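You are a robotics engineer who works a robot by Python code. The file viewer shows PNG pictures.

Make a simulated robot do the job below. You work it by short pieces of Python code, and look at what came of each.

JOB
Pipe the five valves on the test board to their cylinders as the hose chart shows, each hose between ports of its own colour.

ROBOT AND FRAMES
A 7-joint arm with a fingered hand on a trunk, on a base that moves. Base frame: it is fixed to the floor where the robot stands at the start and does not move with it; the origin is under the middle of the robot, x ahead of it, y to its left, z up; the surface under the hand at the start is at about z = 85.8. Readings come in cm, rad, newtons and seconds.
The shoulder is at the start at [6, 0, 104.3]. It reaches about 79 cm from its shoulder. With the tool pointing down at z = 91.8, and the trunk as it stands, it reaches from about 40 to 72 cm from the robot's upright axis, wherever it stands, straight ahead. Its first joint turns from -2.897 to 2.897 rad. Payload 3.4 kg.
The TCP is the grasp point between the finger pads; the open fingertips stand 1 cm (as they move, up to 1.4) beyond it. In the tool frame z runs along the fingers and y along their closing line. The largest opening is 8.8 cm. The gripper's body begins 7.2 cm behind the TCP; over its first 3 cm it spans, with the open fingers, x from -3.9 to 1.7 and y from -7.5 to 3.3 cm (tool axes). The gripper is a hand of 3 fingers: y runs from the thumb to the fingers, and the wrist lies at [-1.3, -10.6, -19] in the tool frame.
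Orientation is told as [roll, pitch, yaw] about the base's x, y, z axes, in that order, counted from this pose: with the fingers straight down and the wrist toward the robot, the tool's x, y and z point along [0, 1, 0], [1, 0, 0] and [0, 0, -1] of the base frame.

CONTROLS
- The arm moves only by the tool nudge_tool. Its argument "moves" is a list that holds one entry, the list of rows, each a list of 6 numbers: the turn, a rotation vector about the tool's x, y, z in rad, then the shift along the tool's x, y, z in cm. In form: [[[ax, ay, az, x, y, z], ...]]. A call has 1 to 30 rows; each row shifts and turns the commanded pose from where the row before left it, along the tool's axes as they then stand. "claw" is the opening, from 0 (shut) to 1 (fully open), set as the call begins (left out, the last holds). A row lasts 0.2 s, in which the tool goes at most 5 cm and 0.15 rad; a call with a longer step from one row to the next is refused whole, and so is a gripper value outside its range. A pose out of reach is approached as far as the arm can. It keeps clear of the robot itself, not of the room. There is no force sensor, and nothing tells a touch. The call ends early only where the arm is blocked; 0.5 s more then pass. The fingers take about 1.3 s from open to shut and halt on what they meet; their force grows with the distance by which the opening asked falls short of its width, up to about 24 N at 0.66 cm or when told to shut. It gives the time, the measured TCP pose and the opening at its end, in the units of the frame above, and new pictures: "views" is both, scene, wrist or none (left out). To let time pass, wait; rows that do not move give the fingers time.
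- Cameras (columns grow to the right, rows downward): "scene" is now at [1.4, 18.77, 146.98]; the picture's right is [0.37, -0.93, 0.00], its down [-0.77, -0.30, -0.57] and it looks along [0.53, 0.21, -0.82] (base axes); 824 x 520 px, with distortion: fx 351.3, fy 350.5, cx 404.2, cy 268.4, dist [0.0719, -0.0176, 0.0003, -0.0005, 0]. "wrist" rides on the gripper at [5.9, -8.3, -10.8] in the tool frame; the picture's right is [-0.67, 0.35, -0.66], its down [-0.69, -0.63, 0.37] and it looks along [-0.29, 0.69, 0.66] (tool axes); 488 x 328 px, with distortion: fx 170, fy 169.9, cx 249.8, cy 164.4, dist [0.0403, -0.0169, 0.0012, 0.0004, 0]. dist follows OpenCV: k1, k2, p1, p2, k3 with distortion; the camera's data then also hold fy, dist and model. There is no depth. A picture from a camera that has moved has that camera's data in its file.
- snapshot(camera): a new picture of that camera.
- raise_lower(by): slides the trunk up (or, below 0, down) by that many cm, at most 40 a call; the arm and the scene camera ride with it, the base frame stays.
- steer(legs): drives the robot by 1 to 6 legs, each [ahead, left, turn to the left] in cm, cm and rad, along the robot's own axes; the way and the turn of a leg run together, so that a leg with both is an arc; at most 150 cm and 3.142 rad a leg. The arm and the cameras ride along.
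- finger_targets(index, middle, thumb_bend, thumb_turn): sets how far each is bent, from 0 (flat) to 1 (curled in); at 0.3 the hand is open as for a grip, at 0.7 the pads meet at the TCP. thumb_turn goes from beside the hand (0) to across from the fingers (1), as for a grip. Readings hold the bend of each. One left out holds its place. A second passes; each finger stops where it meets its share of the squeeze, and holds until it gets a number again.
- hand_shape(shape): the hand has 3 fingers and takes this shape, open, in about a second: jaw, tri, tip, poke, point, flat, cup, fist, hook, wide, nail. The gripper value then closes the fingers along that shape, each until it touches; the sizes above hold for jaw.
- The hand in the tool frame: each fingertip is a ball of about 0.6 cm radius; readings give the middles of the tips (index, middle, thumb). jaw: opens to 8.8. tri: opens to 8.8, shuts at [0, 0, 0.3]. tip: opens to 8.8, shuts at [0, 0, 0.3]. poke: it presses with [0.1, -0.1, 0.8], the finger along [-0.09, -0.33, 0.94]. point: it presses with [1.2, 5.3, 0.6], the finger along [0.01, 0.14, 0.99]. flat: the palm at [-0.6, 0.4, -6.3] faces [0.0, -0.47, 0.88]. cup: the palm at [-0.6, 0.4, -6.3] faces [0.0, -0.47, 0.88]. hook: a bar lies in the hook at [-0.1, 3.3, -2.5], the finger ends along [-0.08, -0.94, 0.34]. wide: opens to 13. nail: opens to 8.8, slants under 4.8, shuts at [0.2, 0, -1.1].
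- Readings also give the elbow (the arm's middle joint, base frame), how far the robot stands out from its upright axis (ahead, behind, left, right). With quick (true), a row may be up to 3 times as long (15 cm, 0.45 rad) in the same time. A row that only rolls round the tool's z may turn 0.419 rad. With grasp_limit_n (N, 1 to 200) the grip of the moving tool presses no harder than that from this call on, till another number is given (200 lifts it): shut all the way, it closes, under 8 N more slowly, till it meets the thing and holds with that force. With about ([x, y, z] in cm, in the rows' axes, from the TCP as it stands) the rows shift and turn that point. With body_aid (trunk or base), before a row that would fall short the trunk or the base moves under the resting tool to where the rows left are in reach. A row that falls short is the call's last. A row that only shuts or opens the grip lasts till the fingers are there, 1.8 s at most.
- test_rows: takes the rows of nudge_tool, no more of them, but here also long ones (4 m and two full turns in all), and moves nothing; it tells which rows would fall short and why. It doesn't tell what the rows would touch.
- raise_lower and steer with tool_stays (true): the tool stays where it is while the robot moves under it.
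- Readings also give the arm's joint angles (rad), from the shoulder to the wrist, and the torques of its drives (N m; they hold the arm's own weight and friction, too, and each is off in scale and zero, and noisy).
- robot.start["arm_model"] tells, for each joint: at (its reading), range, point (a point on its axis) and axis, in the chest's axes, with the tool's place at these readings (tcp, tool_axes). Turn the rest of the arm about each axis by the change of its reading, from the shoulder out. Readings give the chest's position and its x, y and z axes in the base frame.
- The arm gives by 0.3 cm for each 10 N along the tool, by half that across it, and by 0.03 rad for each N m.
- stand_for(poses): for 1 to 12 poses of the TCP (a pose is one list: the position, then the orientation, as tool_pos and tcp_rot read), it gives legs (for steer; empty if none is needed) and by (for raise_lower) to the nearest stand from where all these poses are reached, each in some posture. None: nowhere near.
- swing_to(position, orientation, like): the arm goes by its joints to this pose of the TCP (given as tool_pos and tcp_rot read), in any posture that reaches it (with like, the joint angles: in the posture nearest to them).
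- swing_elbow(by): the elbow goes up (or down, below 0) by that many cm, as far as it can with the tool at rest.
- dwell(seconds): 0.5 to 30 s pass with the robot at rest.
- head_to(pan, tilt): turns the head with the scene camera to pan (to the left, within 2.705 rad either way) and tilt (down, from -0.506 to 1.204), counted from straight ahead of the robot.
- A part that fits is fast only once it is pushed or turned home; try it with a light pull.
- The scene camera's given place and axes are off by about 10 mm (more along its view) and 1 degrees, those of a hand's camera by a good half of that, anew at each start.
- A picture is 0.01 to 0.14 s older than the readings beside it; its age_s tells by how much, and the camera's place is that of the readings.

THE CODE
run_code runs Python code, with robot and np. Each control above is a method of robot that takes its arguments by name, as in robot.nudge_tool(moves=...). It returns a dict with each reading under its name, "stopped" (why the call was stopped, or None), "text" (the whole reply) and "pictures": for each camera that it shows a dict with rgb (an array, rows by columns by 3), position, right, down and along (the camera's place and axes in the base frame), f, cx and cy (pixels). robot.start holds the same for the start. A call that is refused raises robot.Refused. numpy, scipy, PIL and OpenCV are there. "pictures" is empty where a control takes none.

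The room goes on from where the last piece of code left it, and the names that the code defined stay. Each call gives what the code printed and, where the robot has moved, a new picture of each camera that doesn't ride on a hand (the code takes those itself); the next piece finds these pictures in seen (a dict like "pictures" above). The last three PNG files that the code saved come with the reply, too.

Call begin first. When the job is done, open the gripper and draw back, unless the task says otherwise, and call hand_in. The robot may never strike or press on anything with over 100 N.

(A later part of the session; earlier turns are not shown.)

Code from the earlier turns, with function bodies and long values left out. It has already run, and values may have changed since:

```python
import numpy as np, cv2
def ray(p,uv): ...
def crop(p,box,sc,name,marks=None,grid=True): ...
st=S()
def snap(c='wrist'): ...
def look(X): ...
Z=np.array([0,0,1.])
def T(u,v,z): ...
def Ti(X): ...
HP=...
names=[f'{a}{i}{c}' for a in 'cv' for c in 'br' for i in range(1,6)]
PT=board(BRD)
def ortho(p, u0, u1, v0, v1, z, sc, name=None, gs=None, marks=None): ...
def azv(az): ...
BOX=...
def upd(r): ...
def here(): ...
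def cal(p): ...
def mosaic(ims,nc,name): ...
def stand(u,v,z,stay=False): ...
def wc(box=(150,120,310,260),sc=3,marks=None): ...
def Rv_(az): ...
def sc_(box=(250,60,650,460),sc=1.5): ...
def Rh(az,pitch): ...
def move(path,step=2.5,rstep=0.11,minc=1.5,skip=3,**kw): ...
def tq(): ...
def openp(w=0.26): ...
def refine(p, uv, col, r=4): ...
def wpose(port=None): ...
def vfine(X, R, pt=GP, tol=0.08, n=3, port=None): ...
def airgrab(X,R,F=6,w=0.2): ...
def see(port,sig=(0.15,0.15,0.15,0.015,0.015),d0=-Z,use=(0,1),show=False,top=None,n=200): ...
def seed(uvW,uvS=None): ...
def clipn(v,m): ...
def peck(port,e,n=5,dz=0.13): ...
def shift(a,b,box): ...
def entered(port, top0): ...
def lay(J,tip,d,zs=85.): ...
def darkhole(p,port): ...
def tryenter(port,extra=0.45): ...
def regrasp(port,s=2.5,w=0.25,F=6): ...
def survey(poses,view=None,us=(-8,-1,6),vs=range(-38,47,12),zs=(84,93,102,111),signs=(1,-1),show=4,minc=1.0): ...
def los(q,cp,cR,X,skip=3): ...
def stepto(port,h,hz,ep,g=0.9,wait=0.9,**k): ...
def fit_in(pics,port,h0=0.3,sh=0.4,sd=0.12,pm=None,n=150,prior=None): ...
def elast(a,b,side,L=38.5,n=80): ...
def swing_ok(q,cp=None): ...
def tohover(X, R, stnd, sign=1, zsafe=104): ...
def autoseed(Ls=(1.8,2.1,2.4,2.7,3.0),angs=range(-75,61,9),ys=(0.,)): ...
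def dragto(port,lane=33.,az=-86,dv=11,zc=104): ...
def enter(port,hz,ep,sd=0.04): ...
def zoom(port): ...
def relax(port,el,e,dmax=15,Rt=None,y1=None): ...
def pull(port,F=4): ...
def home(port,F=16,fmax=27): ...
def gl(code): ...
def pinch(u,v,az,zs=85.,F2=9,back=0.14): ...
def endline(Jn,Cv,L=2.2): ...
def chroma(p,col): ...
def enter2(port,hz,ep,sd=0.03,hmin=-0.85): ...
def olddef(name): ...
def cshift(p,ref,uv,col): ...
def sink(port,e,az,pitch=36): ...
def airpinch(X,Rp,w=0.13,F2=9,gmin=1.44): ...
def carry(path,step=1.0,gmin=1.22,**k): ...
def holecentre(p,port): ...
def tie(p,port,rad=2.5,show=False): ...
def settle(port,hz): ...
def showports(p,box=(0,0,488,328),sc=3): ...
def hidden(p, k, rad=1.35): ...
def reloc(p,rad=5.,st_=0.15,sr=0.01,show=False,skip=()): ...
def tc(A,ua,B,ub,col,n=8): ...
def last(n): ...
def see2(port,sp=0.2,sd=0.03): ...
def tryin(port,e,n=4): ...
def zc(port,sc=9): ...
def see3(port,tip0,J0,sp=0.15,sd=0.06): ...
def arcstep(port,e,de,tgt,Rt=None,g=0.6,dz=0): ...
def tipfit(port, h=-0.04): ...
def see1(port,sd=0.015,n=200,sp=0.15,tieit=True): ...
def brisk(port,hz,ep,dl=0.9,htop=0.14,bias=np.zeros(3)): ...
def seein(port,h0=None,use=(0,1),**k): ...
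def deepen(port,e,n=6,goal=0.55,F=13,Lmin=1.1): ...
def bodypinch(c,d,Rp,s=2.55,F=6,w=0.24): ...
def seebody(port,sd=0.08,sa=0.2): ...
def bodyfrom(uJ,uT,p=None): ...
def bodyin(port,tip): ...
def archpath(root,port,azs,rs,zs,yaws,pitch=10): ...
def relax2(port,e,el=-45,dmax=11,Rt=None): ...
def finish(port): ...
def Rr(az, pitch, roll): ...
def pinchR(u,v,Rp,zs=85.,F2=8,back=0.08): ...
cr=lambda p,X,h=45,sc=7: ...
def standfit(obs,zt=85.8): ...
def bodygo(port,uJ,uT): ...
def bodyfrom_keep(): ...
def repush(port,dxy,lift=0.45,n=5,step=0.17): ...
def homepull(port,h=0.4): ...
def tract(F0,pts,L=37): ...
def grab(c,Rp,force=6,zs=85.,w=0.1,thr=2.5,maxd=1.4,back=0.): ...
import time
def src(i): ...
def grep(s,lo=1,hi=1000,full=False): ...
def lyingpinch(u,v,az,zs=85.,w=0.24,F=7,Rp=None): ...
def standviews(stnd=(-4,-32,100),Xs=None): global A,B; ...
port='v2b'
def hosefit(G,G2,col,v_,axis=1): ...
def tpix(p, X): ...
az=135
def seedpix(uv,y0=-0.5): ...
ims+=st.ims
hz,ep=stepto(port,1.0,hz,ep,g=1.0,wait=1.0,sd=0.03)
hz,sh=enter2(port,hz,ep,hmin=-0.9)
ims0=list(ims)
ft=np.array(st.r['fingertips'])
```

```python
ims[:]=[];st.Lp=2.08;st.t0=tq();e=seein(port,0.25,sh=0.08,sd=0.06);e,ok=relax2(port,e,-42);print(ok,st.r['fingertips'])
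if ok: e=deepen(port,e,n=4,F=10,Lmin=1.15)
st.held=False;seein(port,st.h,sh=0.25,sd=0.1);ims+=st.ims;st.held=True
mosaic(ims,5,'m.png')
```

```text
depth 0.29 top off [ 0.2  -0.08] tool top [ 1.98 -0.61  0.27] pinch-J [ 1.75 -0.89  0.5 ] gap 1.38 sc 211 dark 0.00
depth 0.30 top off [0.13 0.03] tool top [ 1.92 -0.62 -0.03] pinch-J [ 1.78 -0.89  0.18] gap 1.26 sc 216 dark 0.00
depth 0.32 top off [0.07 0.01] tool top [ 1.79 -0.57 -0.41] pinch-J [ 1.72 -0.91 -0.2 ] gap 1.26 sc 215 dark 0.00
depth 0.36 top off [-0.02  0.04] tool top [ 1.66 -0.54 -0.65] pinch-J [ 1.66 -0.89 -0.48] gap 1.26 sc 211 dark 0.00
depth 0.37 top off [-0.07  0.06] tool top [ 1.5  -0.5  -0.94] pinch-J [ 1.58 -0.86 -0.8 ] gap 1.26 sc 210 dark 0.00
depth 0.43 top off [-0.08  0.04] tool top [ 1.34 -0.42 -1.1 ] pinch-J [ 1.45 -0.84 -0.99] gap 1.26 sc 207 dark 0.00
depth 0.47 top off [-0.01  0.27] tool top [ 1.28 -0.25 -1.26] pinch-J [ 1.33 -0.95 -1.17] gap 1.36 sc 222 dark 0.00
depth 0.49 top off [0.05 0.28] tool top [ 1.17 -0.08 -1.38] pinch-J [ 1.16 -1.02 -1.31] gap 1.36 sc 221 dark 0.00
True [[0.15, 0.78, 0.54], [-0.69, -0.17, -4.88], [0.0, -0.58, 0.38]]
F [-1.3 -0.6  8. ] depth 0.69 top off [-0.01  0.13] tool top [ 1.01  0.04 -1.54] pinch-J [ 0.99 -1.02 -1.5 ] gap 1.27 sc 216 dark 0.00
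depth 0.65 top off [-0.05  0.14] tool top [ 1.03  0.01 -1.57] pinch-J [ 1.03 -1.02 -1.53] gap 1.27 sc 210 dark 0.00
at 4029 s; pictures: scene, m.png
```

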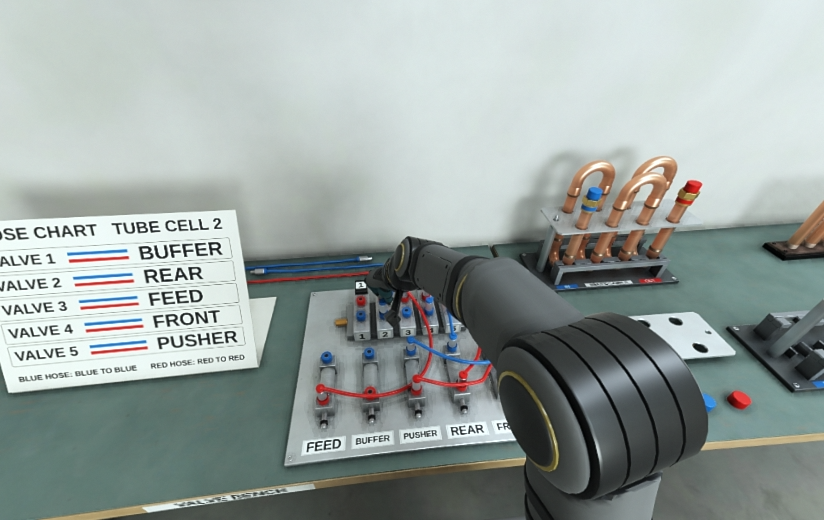

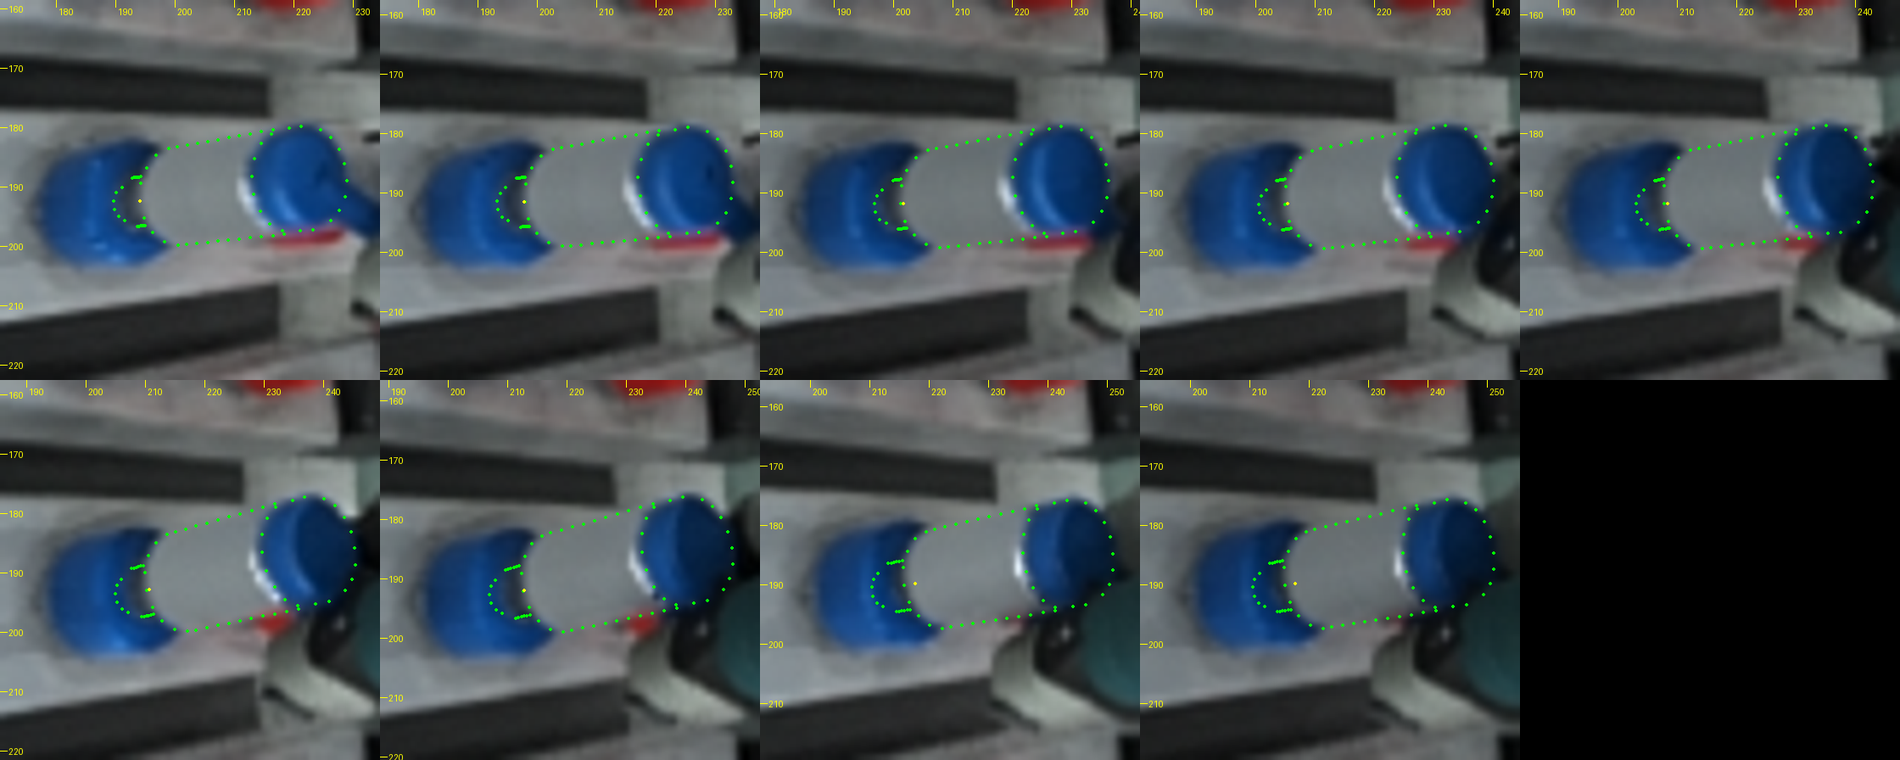

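```python
if finish(port):
    a=wc((0,0,488,328),1.6)
    move([(st.p+Z*4,st.R),(T(48,-27,112),Rh(85,5))],minc=0.5);wpose();b=ortho(st.W,30,66,-44,0,92,24,None,gs=4,marks=np.array([PT[k] for k in names]));mosaic([a,b],2,'a.png');print(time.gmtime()[3:5])
```

```text
depth 0.62 top off [-0.04  0.12] tool top [ 1.05 -0.   -1.76] pinch-J [ 1.09 -1.07 -1.7 ] gap 3.54 sc 225 dark 0.00
err [ 0.01  0.03 -0.02]
gap 2.15 [[-0.06, 1.03, 0.41], [-0.65, -0.3, -4.82], [0.03, -1.12, 0.19]]
weak tie 4.1 weak tie 4.2 [(0.05, 7), (0.08, 10), (0.15, 15), (0.17, 16), (0.28, 19), (0.34, 20), (0.64, 17), (0.99, 12), (1.07, 18)] [[0.09, 0.89, 0.37], [-0.66, -0.24, -4.88], [-0.1, -1.13, 0.24]]
weak tie 3.4 pull [-4.1, -4.3, -4.8] gap 2.26
depth 1.27 top off [0.01 0.08] tool top [0.34 0.   1.19] pinch-J [ 0.02 -0.03  0.93] gap 3.49 sc 234 dark 0.00
v2b True 14
(7, 4)
at 4059 s; pictures: scene, m.png, a.png
```

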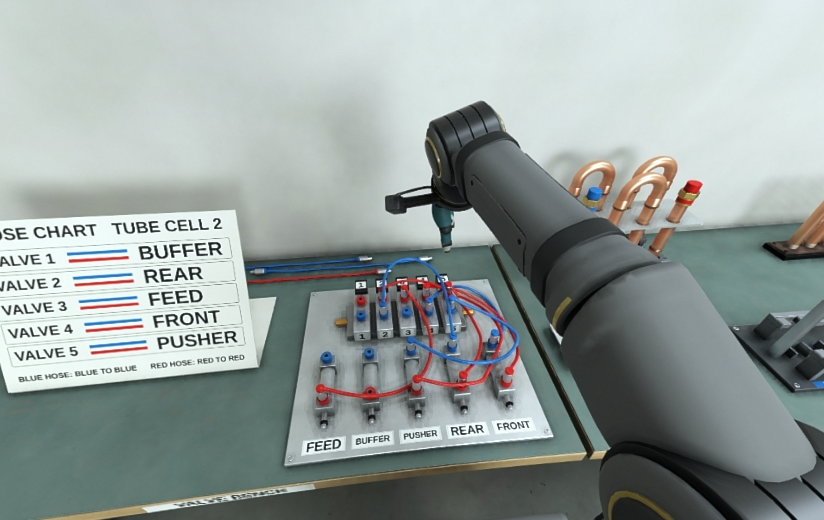

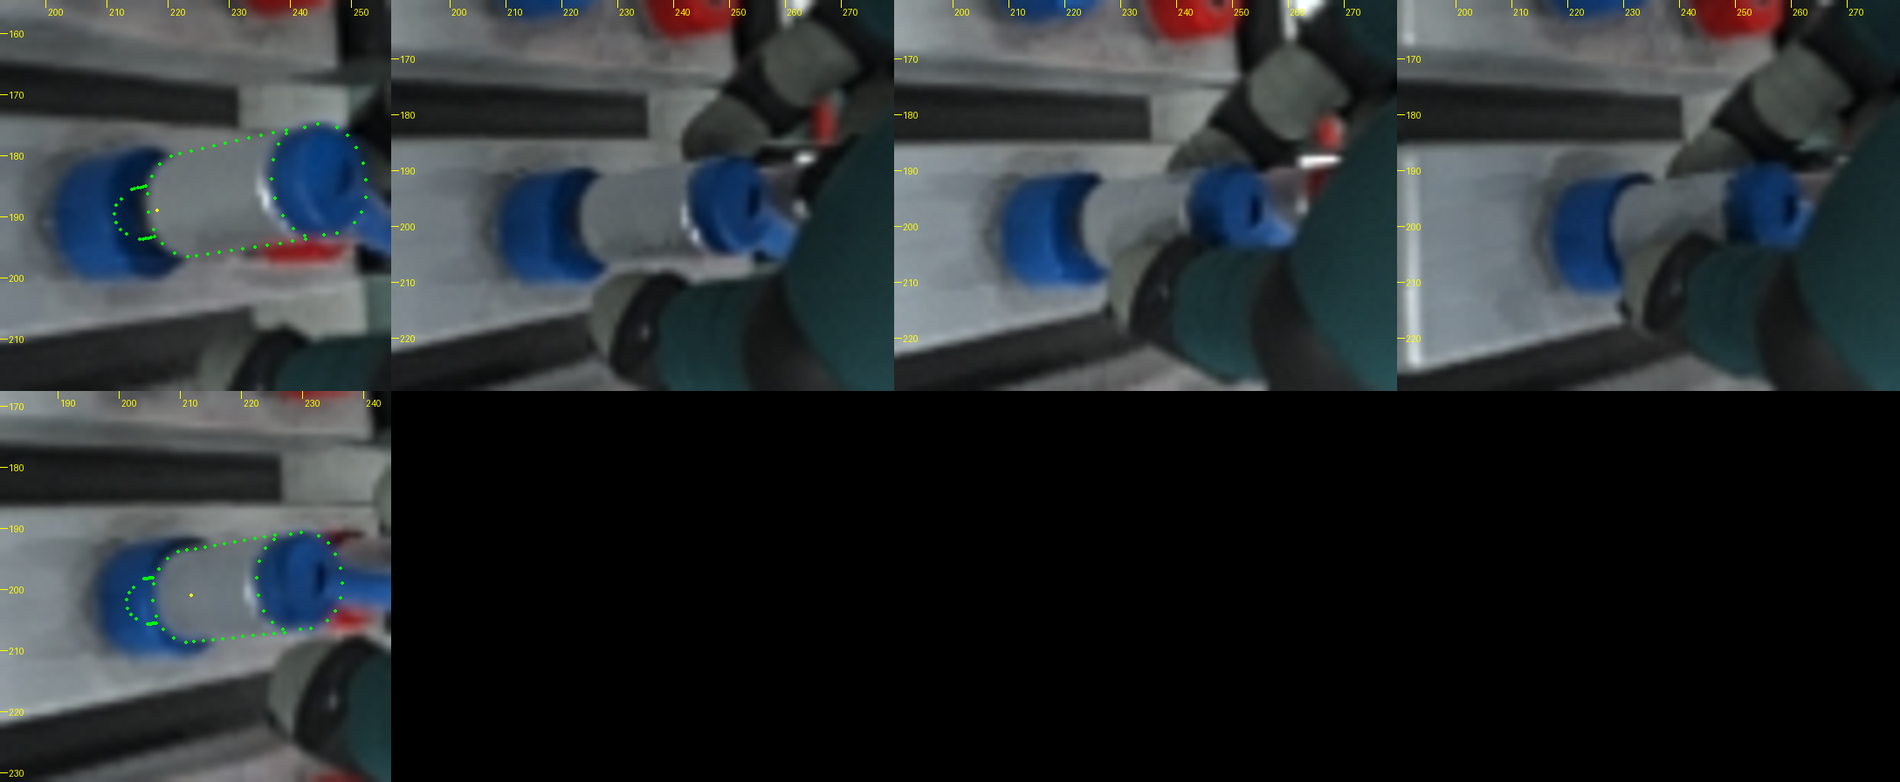

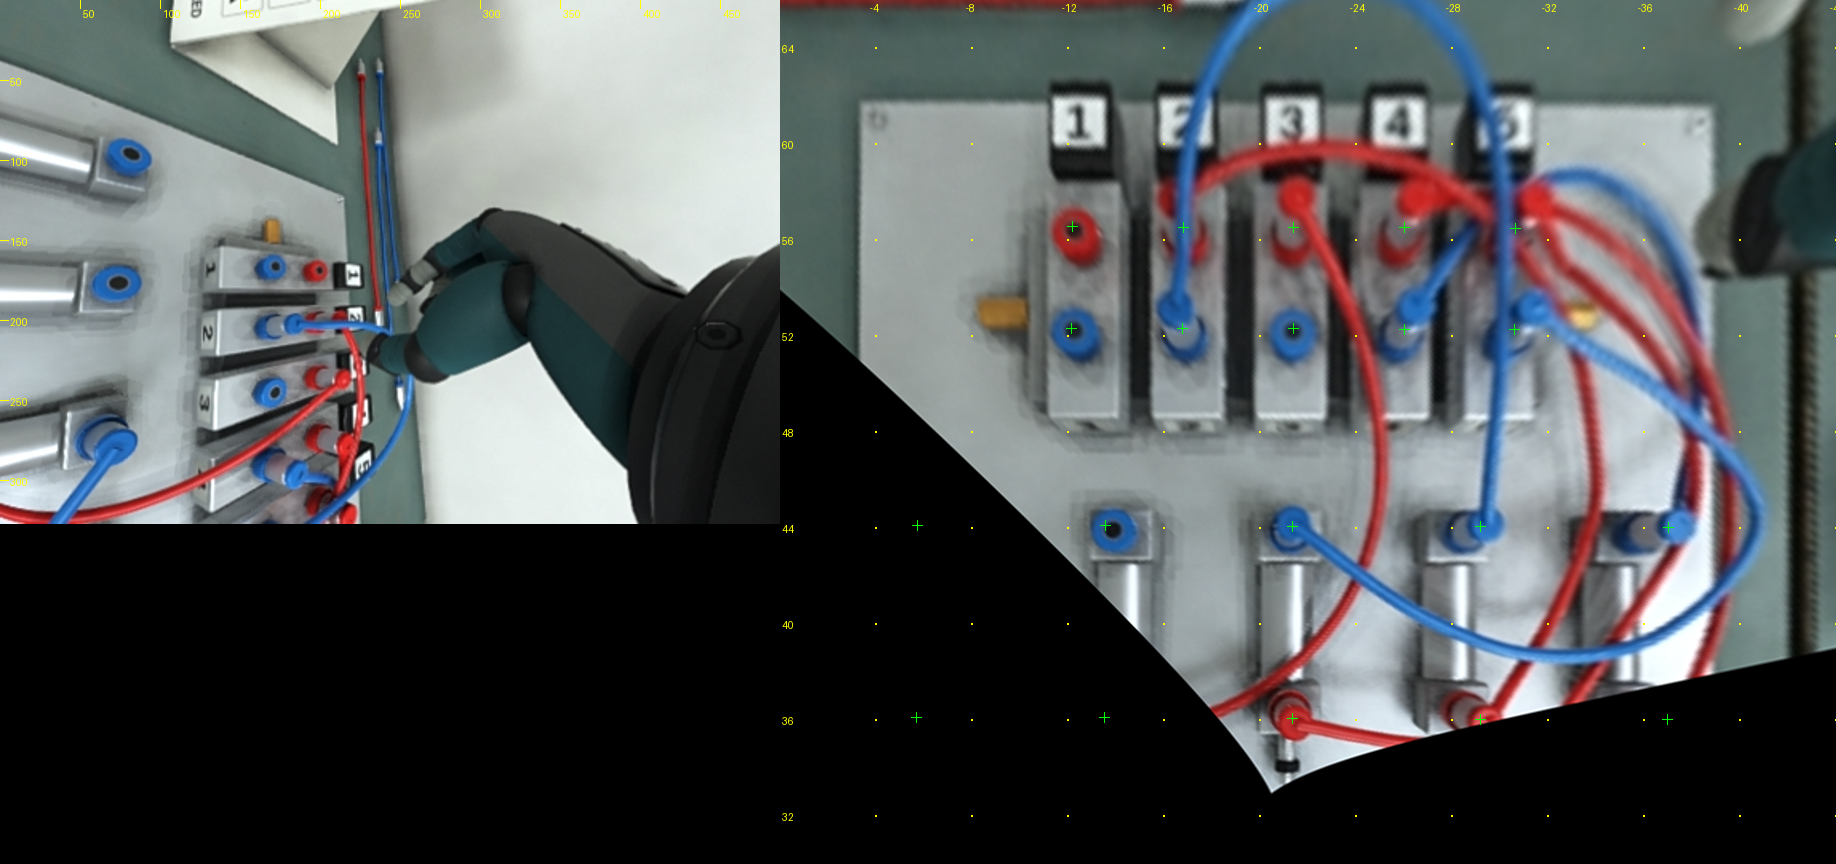

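```python
last('clear');last('armpts');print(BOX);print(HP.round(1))
o=survey([(T(70,-14,108),Rv_(90)),(T(75.5,-24.5,92),Rv_(90)),(T(75.5,-24.5,86),Rv_(90)),(T(74,-32,105),Rv_(90))],us=(6,),vs=(-38,-30,-22,-14,-6),zs=(93,100,107,111),signs=(1,),show=5)
```

```text
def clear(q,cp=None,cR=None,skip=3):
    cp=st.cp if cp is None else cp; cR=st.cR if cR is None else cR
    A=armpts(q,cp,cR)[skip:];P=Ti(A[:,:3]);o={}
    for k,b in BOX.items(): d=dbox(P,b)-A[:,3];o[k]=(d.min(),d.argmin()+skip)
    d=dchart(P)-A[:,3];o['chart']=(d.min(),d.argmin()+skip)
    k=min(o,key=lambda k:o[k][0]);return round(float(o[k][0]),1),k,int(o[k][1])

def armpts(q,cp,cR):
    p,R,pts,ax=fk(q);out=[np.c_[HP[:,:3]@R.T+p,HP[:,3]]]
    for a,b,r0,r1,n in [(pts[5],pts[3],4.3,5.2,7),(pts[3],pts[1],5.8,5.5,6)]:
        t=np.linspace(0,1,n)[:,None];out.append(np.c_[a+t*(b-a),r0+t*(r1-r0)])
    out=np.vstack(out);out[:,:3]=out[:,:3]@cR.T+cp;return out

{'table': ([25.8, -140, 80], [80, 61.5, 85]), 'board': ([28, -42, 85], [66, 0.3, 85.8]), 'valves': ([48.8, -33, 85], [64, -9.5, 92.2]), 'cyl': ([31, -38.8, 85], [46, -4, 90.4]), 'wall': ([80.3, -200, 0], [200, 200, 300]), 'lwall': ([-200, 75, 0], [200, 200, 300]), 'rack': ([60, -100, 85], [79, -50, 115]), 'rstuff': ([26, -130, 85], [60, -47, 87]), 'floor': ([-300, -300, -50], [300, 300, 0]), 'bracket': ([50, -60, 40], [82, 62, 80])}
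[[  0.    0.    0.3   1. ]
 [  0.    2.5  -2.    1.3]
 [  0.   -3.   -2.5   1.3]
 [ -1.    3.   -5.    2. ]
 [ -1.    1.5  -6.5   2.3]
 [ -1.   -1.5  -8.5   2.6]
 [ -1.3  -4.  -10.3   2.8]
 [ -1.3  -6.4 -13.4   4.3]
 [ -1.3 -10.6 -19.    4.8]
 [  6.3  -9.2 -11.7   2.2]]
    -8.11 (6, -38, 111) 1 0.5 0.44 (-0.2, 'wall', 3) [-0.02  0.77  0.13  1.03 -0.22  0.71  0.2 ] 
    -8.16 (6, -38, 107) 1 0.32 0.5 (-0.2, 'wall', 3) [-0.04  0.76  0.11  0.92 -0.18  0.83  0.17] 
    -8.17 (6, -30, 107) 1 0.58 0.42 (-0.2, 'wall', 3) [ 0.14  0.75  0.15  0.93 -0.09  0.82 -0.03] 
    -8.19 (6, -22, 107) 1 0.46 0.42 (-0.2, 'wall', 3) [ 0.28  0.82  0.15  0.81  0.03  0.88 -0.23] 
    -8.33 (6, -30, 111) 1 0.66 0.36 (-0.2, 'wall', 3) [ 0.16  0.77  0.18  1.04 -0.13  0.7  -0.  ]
at 4059 s; pictures: none, as the robot has not moved
```

```python
for roll in (12,25):
    print(roll);o=survey([(T(72,-20,108),Rr(90,0,roll)),(T(75.5,-24.5,92),Rr(90,0,roll)),(T(75.5,-24.5,86),Rr(90,0,roll)),(T(74,-32,105),Rr(90,0,roll))],us=(0,6),vs=(-38,-30,-22,-14,-6,2),zs=(84,93,100,107,111),signs=(1,),show=4)
```

```text
12
    -8.34 (6, -30, 93) 1 0.34 0.34 (0.9, 'wall', 3) [ 0.13  0.62  0.12  0.77 -0.03  0.9  -0.05] 
    -8.51 (0, -30, 107) 1 0.41 0.29 (0.9, 'wall', 3) [ 0.13  0.9   0.18  0.76 -0.13  0.63 -0.02] 
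    -8.56 (6, -38, 100) 1 0.56 0.25 (0.9, 'wall', 3) [-0.01  0.56  0.15  1.09 -0.26  0.65  0.23] 
    -8.6 (6, -22, 93) 1 0.26 0.33 (0.9, 'wall', 3) [ 0.27  0.72  0.11  0.61  0.11  0.98 -0.24] 
25
    1.56 (6, -6, 111) 1 0.58 0.3 (1.3, 'valves', 9) [ 0.47  0.85 -0.14  1.09  1.34  0.56 -1.48] 
    1.22 (6, -6, 107) 1 0.53 0.23 (1.3, 'valves', 9) [ 0.54  0.81 -0.02  1.03  1.09  0.56 -1.28] 
    1.2 (6, 2, 111) 1 0.15 0.42 (1.3, 'valves', 9) [ 0.62  1.18 -0.19  0.5   1.15  0.77 -1.19] 
    1.04 (6, -38, 111) 1 0.32 0.1 (1.3, 'valves', 9) [-0.18  0.55 -0.09  1.59 -2.4   0.1   2.49]
at 4059 s; pictures: none, as the robot has not moved
```

```python
o=survey([(T(68,-16,113),Rv_(90)),(T(68,-34,113),Rv_(90))],us=(6,),vs=(-38,-30,-22),zs=(100,107,111),signs=(1,),show=3)
move([(T(50,-27,116),Rv_(90))],minc=0.5);stand(6,-30,107,stay=True)
move([(T(68,-34,113),Rv_(90))],minc=0.5);wpose();A=st.W
move([(T(68,-16,113),Rv_(90))],minc=0.5);wpose();B=st.W
look(T(70,-10,88));S=reloc(cal(snap('scene')),2.,0.1,0.003)
mosaic([ortho(A,56,82,-36,10,85.5,28,None,gs=2),ortho(B,56,82,-26,20,85.5,28,None,gs=2)],1,'m.png');print(list(A['m']),list(B['m']))
mosaic([crop(A,(0,120,300,328),3.1,None),crop(B,(100,120,400,328),3.1,None)],2,'a.png')
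```

```text
1.99 (6, -38, 107) 1 0.39 0.91 (7.3, 'wall', 3) [-0.04  0.45  0.03  1.14 -0.07  0.91  0.09] 
    1.98 (6, -38, 111) 1 0.59 0.78 (7.3, 'wall', 3) [-0.03  0.44  0.04  1.28 -0.08  0.78  0.1 ] 
    1.98 (6, -30, 107) 1 0.66 0.91 (7.3, 'wall', 3) [ 0.14  0.46  0.03  1.12  0.07  0.92 -0.13] 
base [  5.992 -30.045  -0.009]
through err [-0.2   -0.376 -0.04 ]
goto err [-0.04   0.234  0.2  ] [ 0.002  0.006 -0.   ]
Traceback (most recent call last):
  File "code516", line 6, in <module>
    mosaic([ortho(A,56,82,-36,10,85.5,28,None,gs=2),ortho(B,56,82,-26,20,85.5,28,None,gs=2)],1,'m.png');print(list(A['m']),list(B['m']))
                                                                                                                   ~^^^^^
KeyError: 'm'
at 4070 s; pictures: scene, m.png
```

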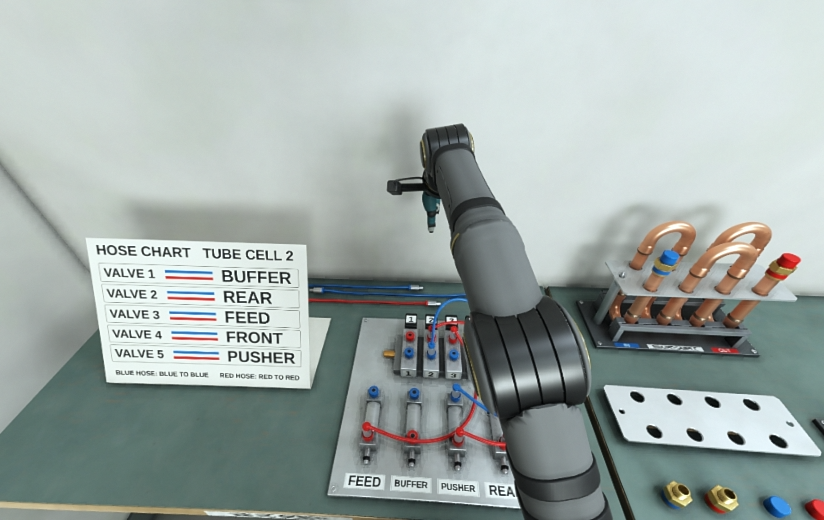

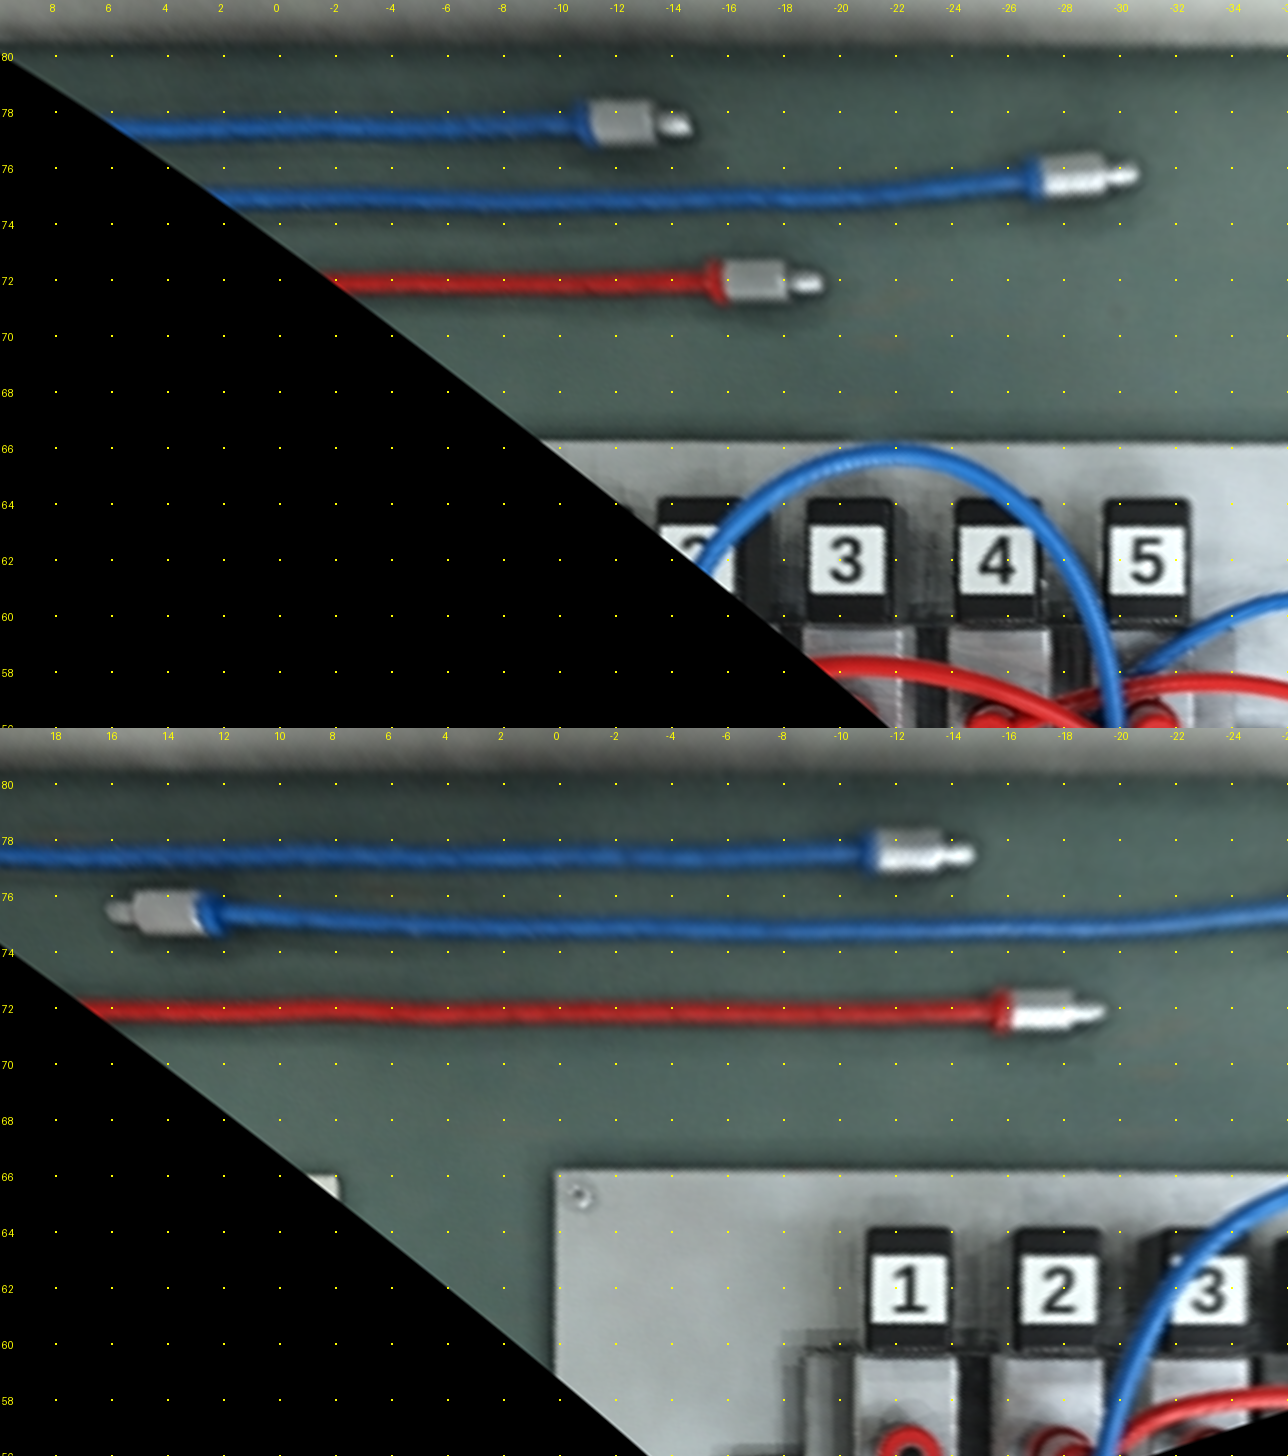

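```python
def tryst(P_,**k):
    return survey(P_,signs=(1,),minc=-1.5,**k)
Rq=Rv_(88)
o=tryst([(T(73,-24.7,104),Rq),(T(75.4,-24.7,92),Rq),(T(75.4,-24.7,86),Rq)],us=(6,),vs=(-38,-30,-22),zs=(104,107,111),show=3)
for roll in (0,10,20):
    print(roll);o=tryst([(T(75.4,-24.7,92),Rq),(T(75,-24.7,110),Rr(88,0,roll/2)),(T(73,-24.7,120),Rr(88,0,roll)),(T(70,-24,127),Rr(88,0,roll)),(T(55,-23,129),Rr(88,0,roll)),(T(36,-20,129),Rr(88,0,roll))],us=(6,),vs=(-38,-30,-22),zs=(107,111),show=2)
```

```text
1.99 (6, -22, 104) 1 0.61 0.46 (-0.1, 'wall', 3) [ 0.07  0.98  0.01  1.05  0.03  0.46 -0.06] 
    1.97 (6, -30, 104) 1 0.6 0.47 (-0.1, 'wall', 3) [-0.1   0.98 -0.03  1.05 -0.11  0.47  0.21] 
    1.95 (6, -38, 104) 1 0.46 0.55 (-0.1, 'wall', 3) [-0.26  1.05 -0.06  0.93 -0.23  0.55  0.44] 
0
10
    1.58 (6, -38, 111) 1 0.25 0.54 (-0.1, 'wall', 3) [-0.59 -0.53  0.26  1.84 -0.5   1.27  0.9 ] 
    -8.05 (6, -22, 111) 1 0.47 0.44 (np.float64(-4.974850706211398), 'self') [ 0.05 -0.85  0.05  2.03  0.02  1.14  0.04] 
20
    1.86 (6, -38, 107) 1 0.44 0.61 (-0.1, 'wall', 3) [-0.66 -0.56  0.27  1.81 -0.66  1.27  0.97] 
    1.86 (6, -38, 111) 1 0.58 0.53 (-0.1, 'wall', 3) [-0.71 -0.6   0.25  1.98 -0.7   1.2   1.07]
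at 4070 s; pictures: none, as the robot has not moved
```

```python
stand(6,-35,106,stay=True);openp(0.14)
move([(T(73,-24.7,108),Rq),(T(74.8,-24.7,100),Rq)],minc=-1);upd(robot.dwell(seconds=0.3));wpose();print(list(st.W.get('m',[])),Ti(st.tp));a=ortho(st.W,70,82,-33,-17,85.6,50)
move([(T(75.2,-24.7,91.5),Rq)],minc=-1,step=1.5);wpose();print(list(st.W.get('m',[])),Ti(st.tp));b=ortho(st.W,70,82,-33,-17,85.6,50)
look(T(70,-24,90));mosaic([a,b,wc((0,0,488,328),1.6),sc_((300,150,520,340),3)],2,'m.png')
```

```text
base [  6.11  -34.945  -0.005]
Traceback (most recent call last):
  File "code518", line 2, in <module>
    move([(T(73,-24.7,108),Rq),(T(74.8,-24.7,100),Rq)],minc=-1);upd(robot.dwell(seconds=0.3));wpose();print(list(st.W.get('m',[])),Ti(st.tp));a=ortho(st.W,70,82,-33,-17,85.6,50)
                                                                    ~~~~~~~~~~~^^^^^^^^^^^^^
Refused: 0.3 is not a number from 0.5 to 30
at 4076 s; pictures: scene
```

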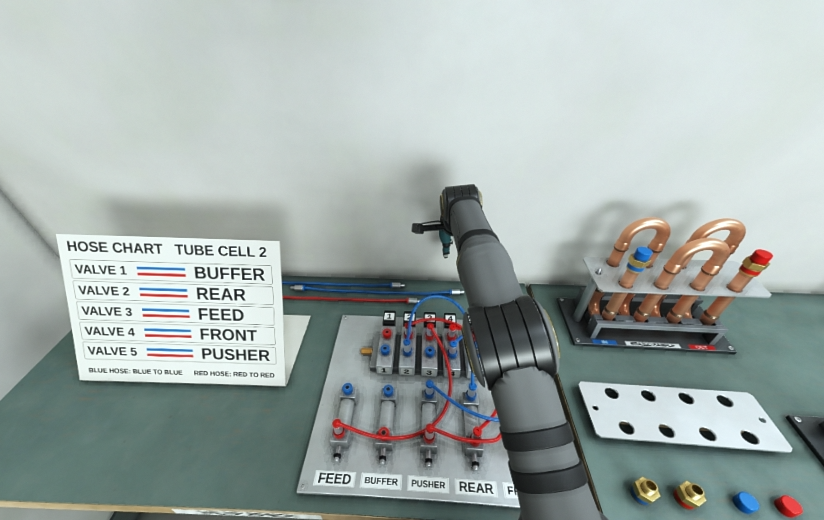

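```python
upd(robot.dwell(seconds=0.5));wpose();print(list(st.W.get('m',[])),Ti(st.tp));a=ortho(st.W,70,82,-33,-17,85.6,50)
move([(T(75.2,-24.7,91.5),Rq)],minc=-1,step=1.5);wpose();print(list(st.W.get('m',[])),Ti(st.tp));b=ortho(st.W,70,82,-33,-17,85.6,50)
look(T(70,-24,90));mosaic([a,b,wc((0,0,488,328),1.6),sc_((300,150,520,340),3)],2,'m.png')
```

```text
[] [ 74.675 -24.78  100.022]
[] [ 75.42  -24.864  91.512]
at 4079 s; pictures: scene, m.png
```

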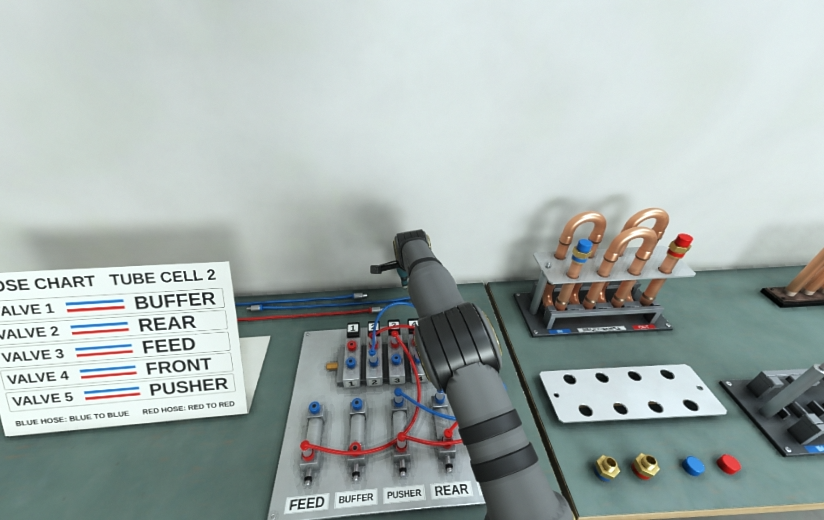

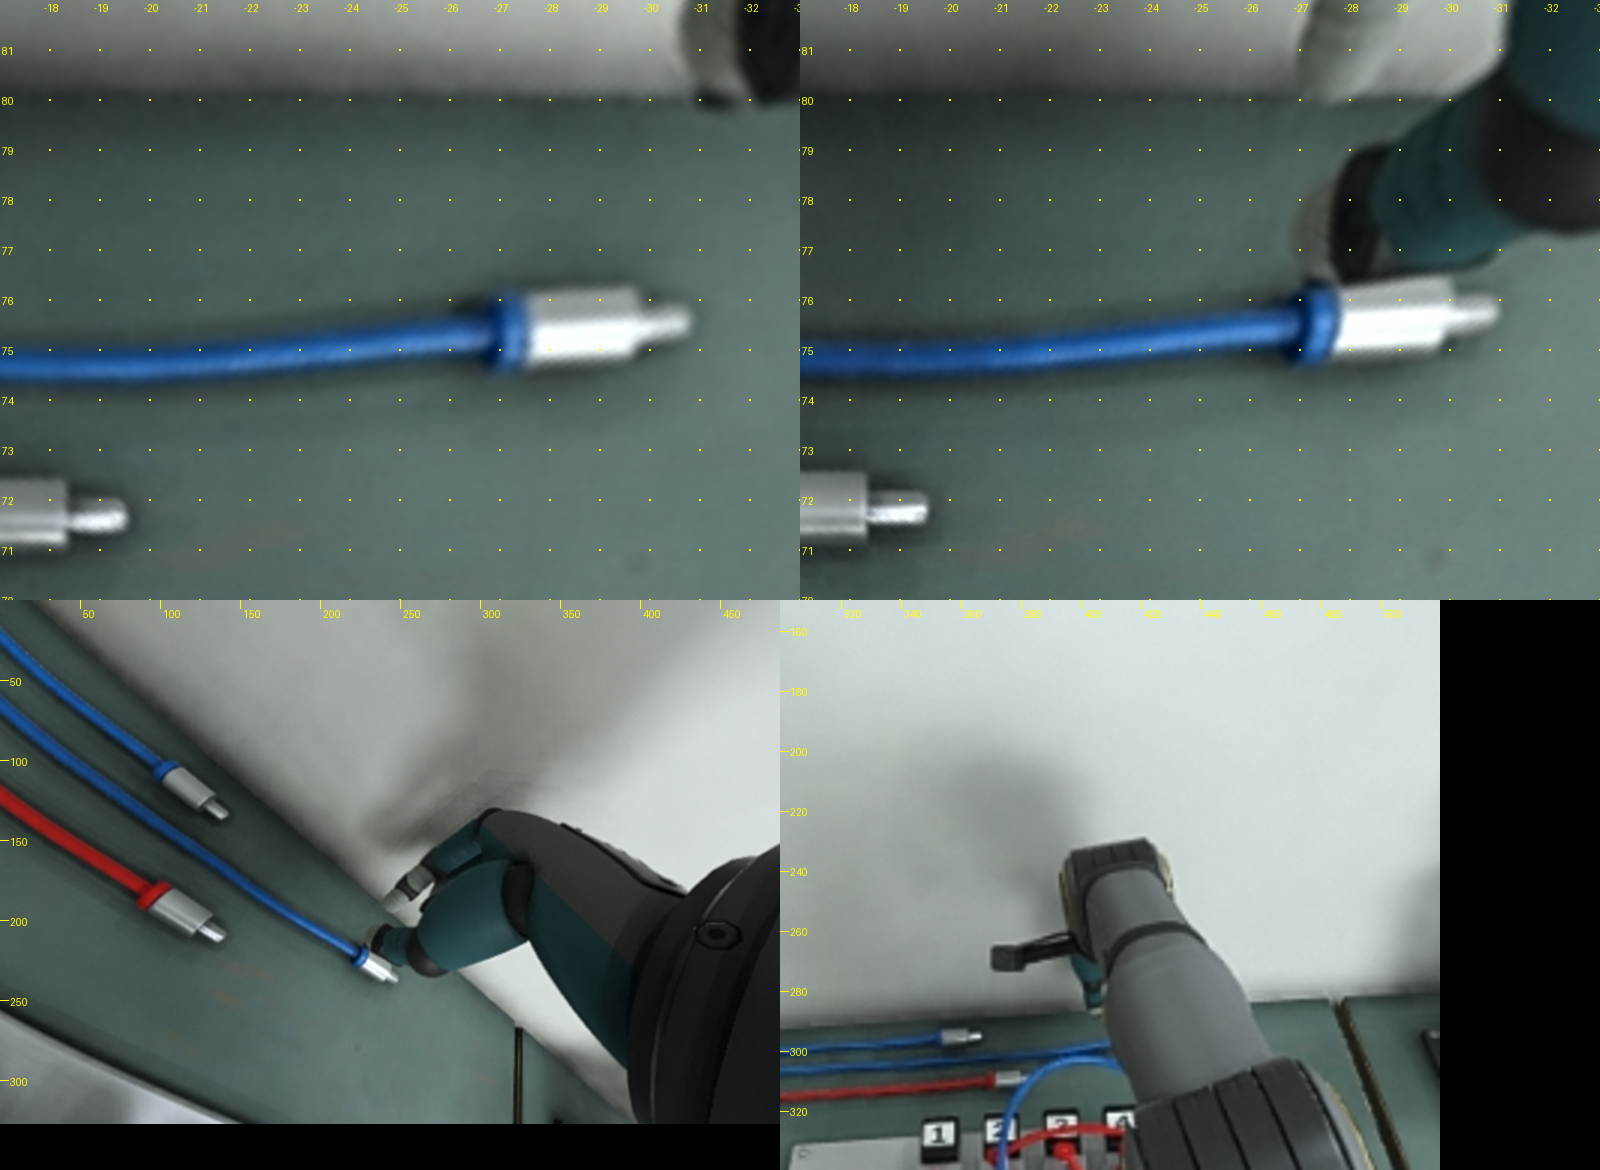

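```python
ok=pinch(75.3,-24.95,96,zs=85,back=0.02,F2=7);print(ok,st.r['fingertips'])
```

```text
touch at z 85.64 F 4.9
err [ 0.04  0.   -0.04] open 2.26
gap 1.51 [[0.09, 0.74, 0.35], [-0.68, -0.13, -4.86], [0.0, -0.77, 0.43]]
1.51 1.51 1.3900000000000001
True [[0.28, 0.6, 0.42], [-0.68, -0.13, -4.86], [0.12, -0.79, 0.41]]
at 4096 s; pictures: scene, m.png
```

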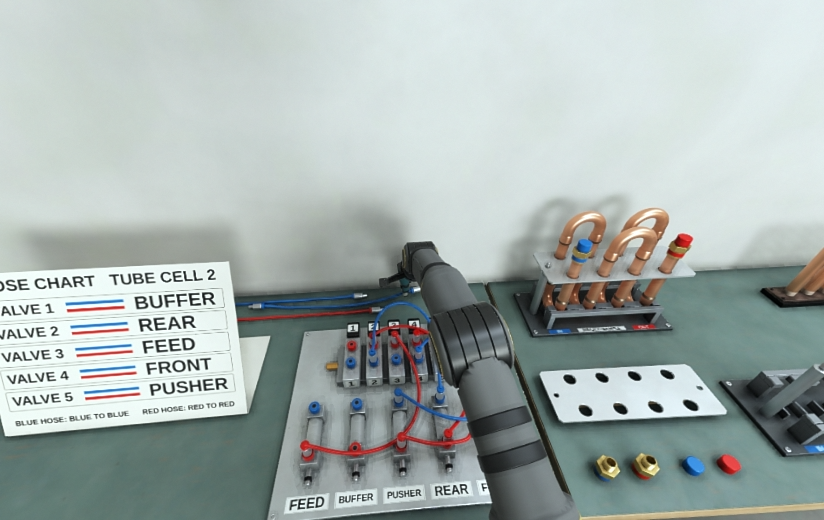

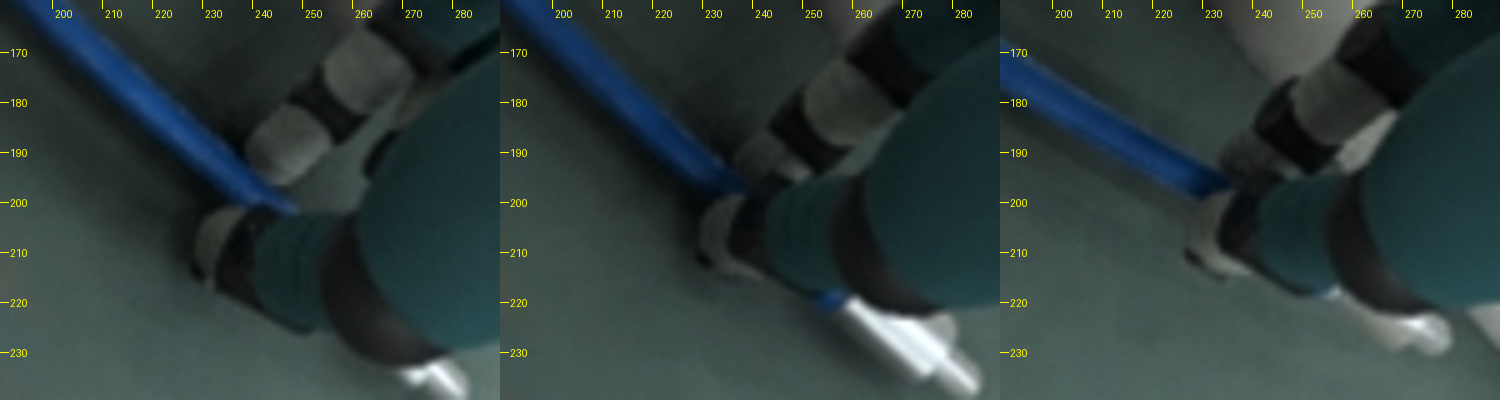

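```python
ims[:]=[];look(T(70,-12,100))
ok=carry([(T(75.2,-25,94),Rv_(94)),(T(75,-25,102),Rv_(92)),(T(74.5,-25,110),Rr(90,0,8))],step=1.2,minc=-1.5,gmin=1.2);ims.append(wc((140,130,320,290),3.4));ims.append(sc_((250,150,550,380),2.4));print(st.r['fingertips'])
if ok:
    ok=carry([(T(73.5,-25,118),Rr(90,0,15))],step=1.2,minc=-1.5,gmin=1.2);ims.append(wc((100,130,320,328),2.8));ims.append(sc_((250,120,550,380),2.4));print(st.r['fingertips'])
mosaic(ims,2,'m.png')
```

```text
1.55 1.55 1.55 
[[0.4, 0.56, 0.35], [-0.68, -0.13, -4.86], [0.18, -0.99, 0.35]]
1.55 
[[0.4, 0.56, 0.35], [-0.68, -0.13, -4.86], [0.18, -0.99, 0.35]]
at 4106 s; pictures: scene, m.png
```

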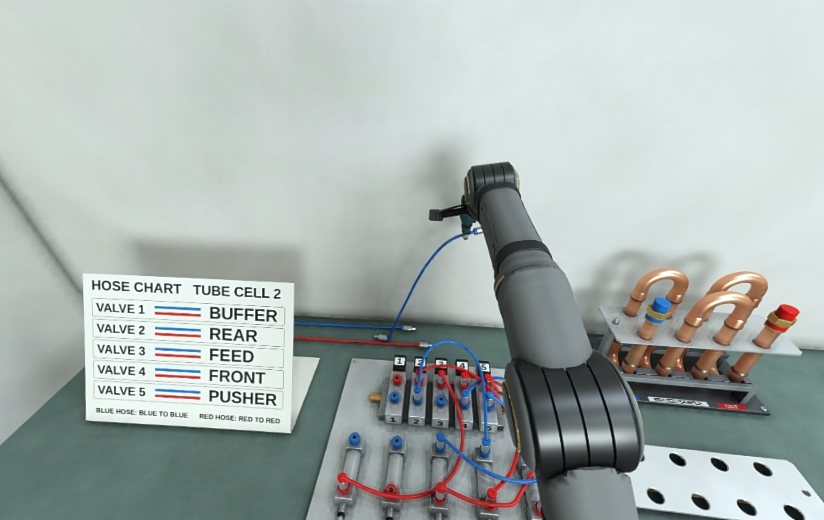

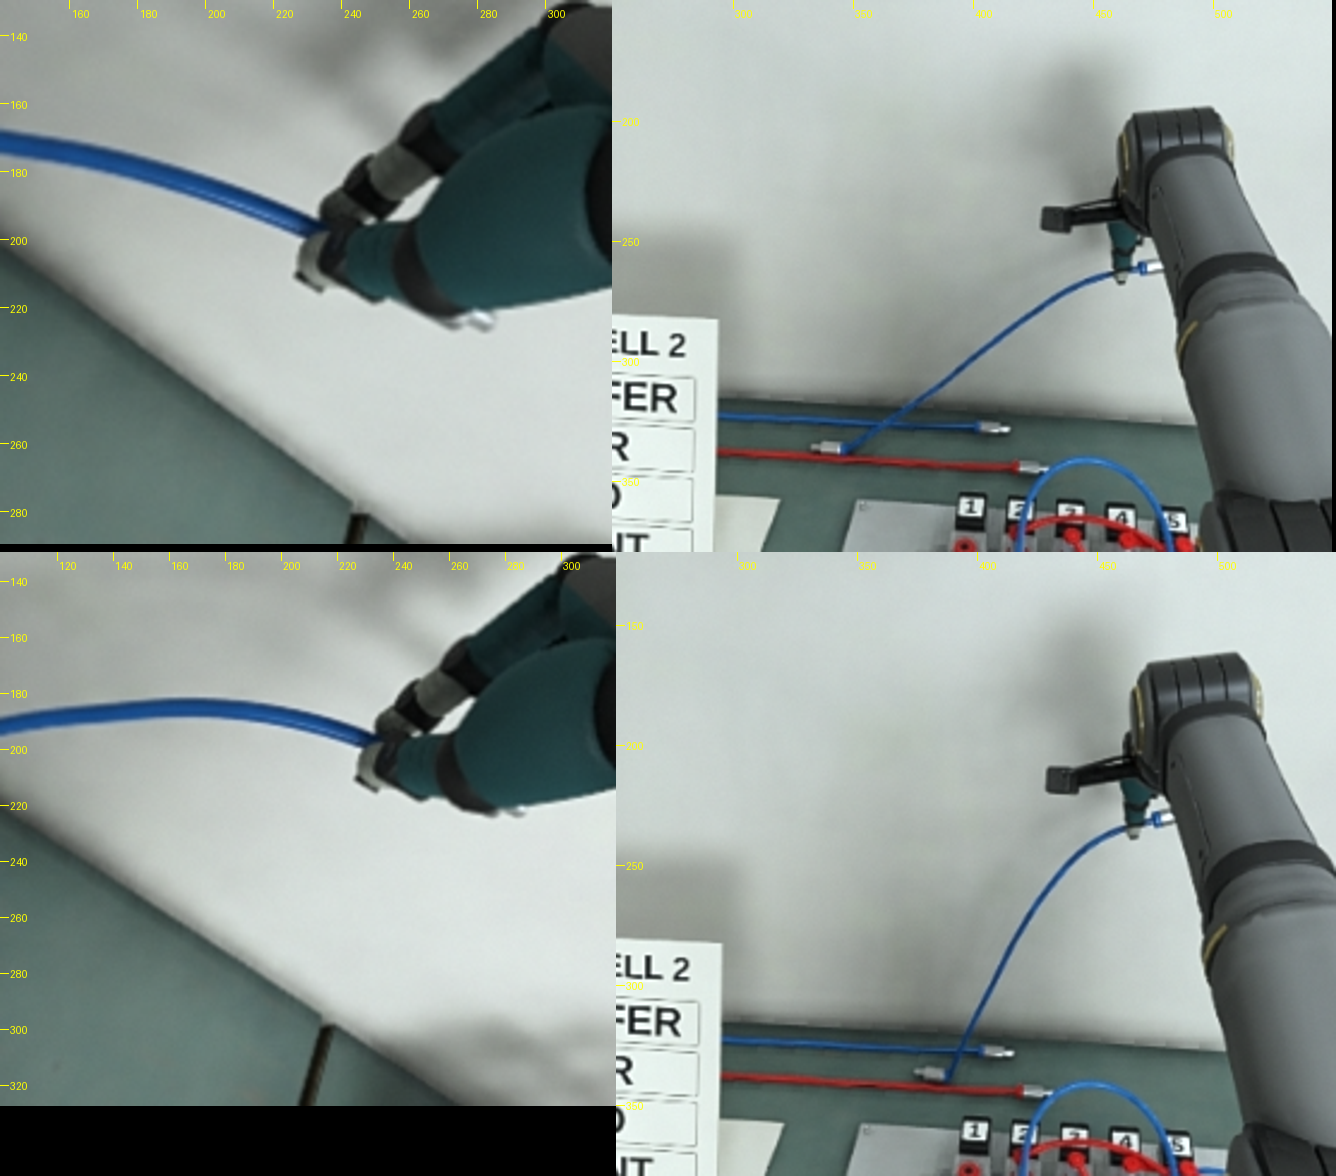

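```python
ims[:]=[]
ok=carry([(T(72.5,-24,124),Rr(90,0,20)),(T(70,-20,129),Rr(90,0,20))],step=1.0,minc=-1.5,gmin=1.25);upd(robot.dwell(seconds=1.5));here();W=st.wp;S=reloc(cal(snap('scene')),2.,0.1,0.003)
mosaic([crop(W,(0,100,320,328),2.8,None),crop(S,(300,130,540,400),3.3,None)],2,'m.png');print(st.q.round(2),st.cp)
```

```text
1.55 1.55 
[-0.41  0.68 -0.36  0.36  0.03  1.15  0.25] [ 13.45 -32.87 106.09]
at 4113 s; pictures: scene, m.png
```

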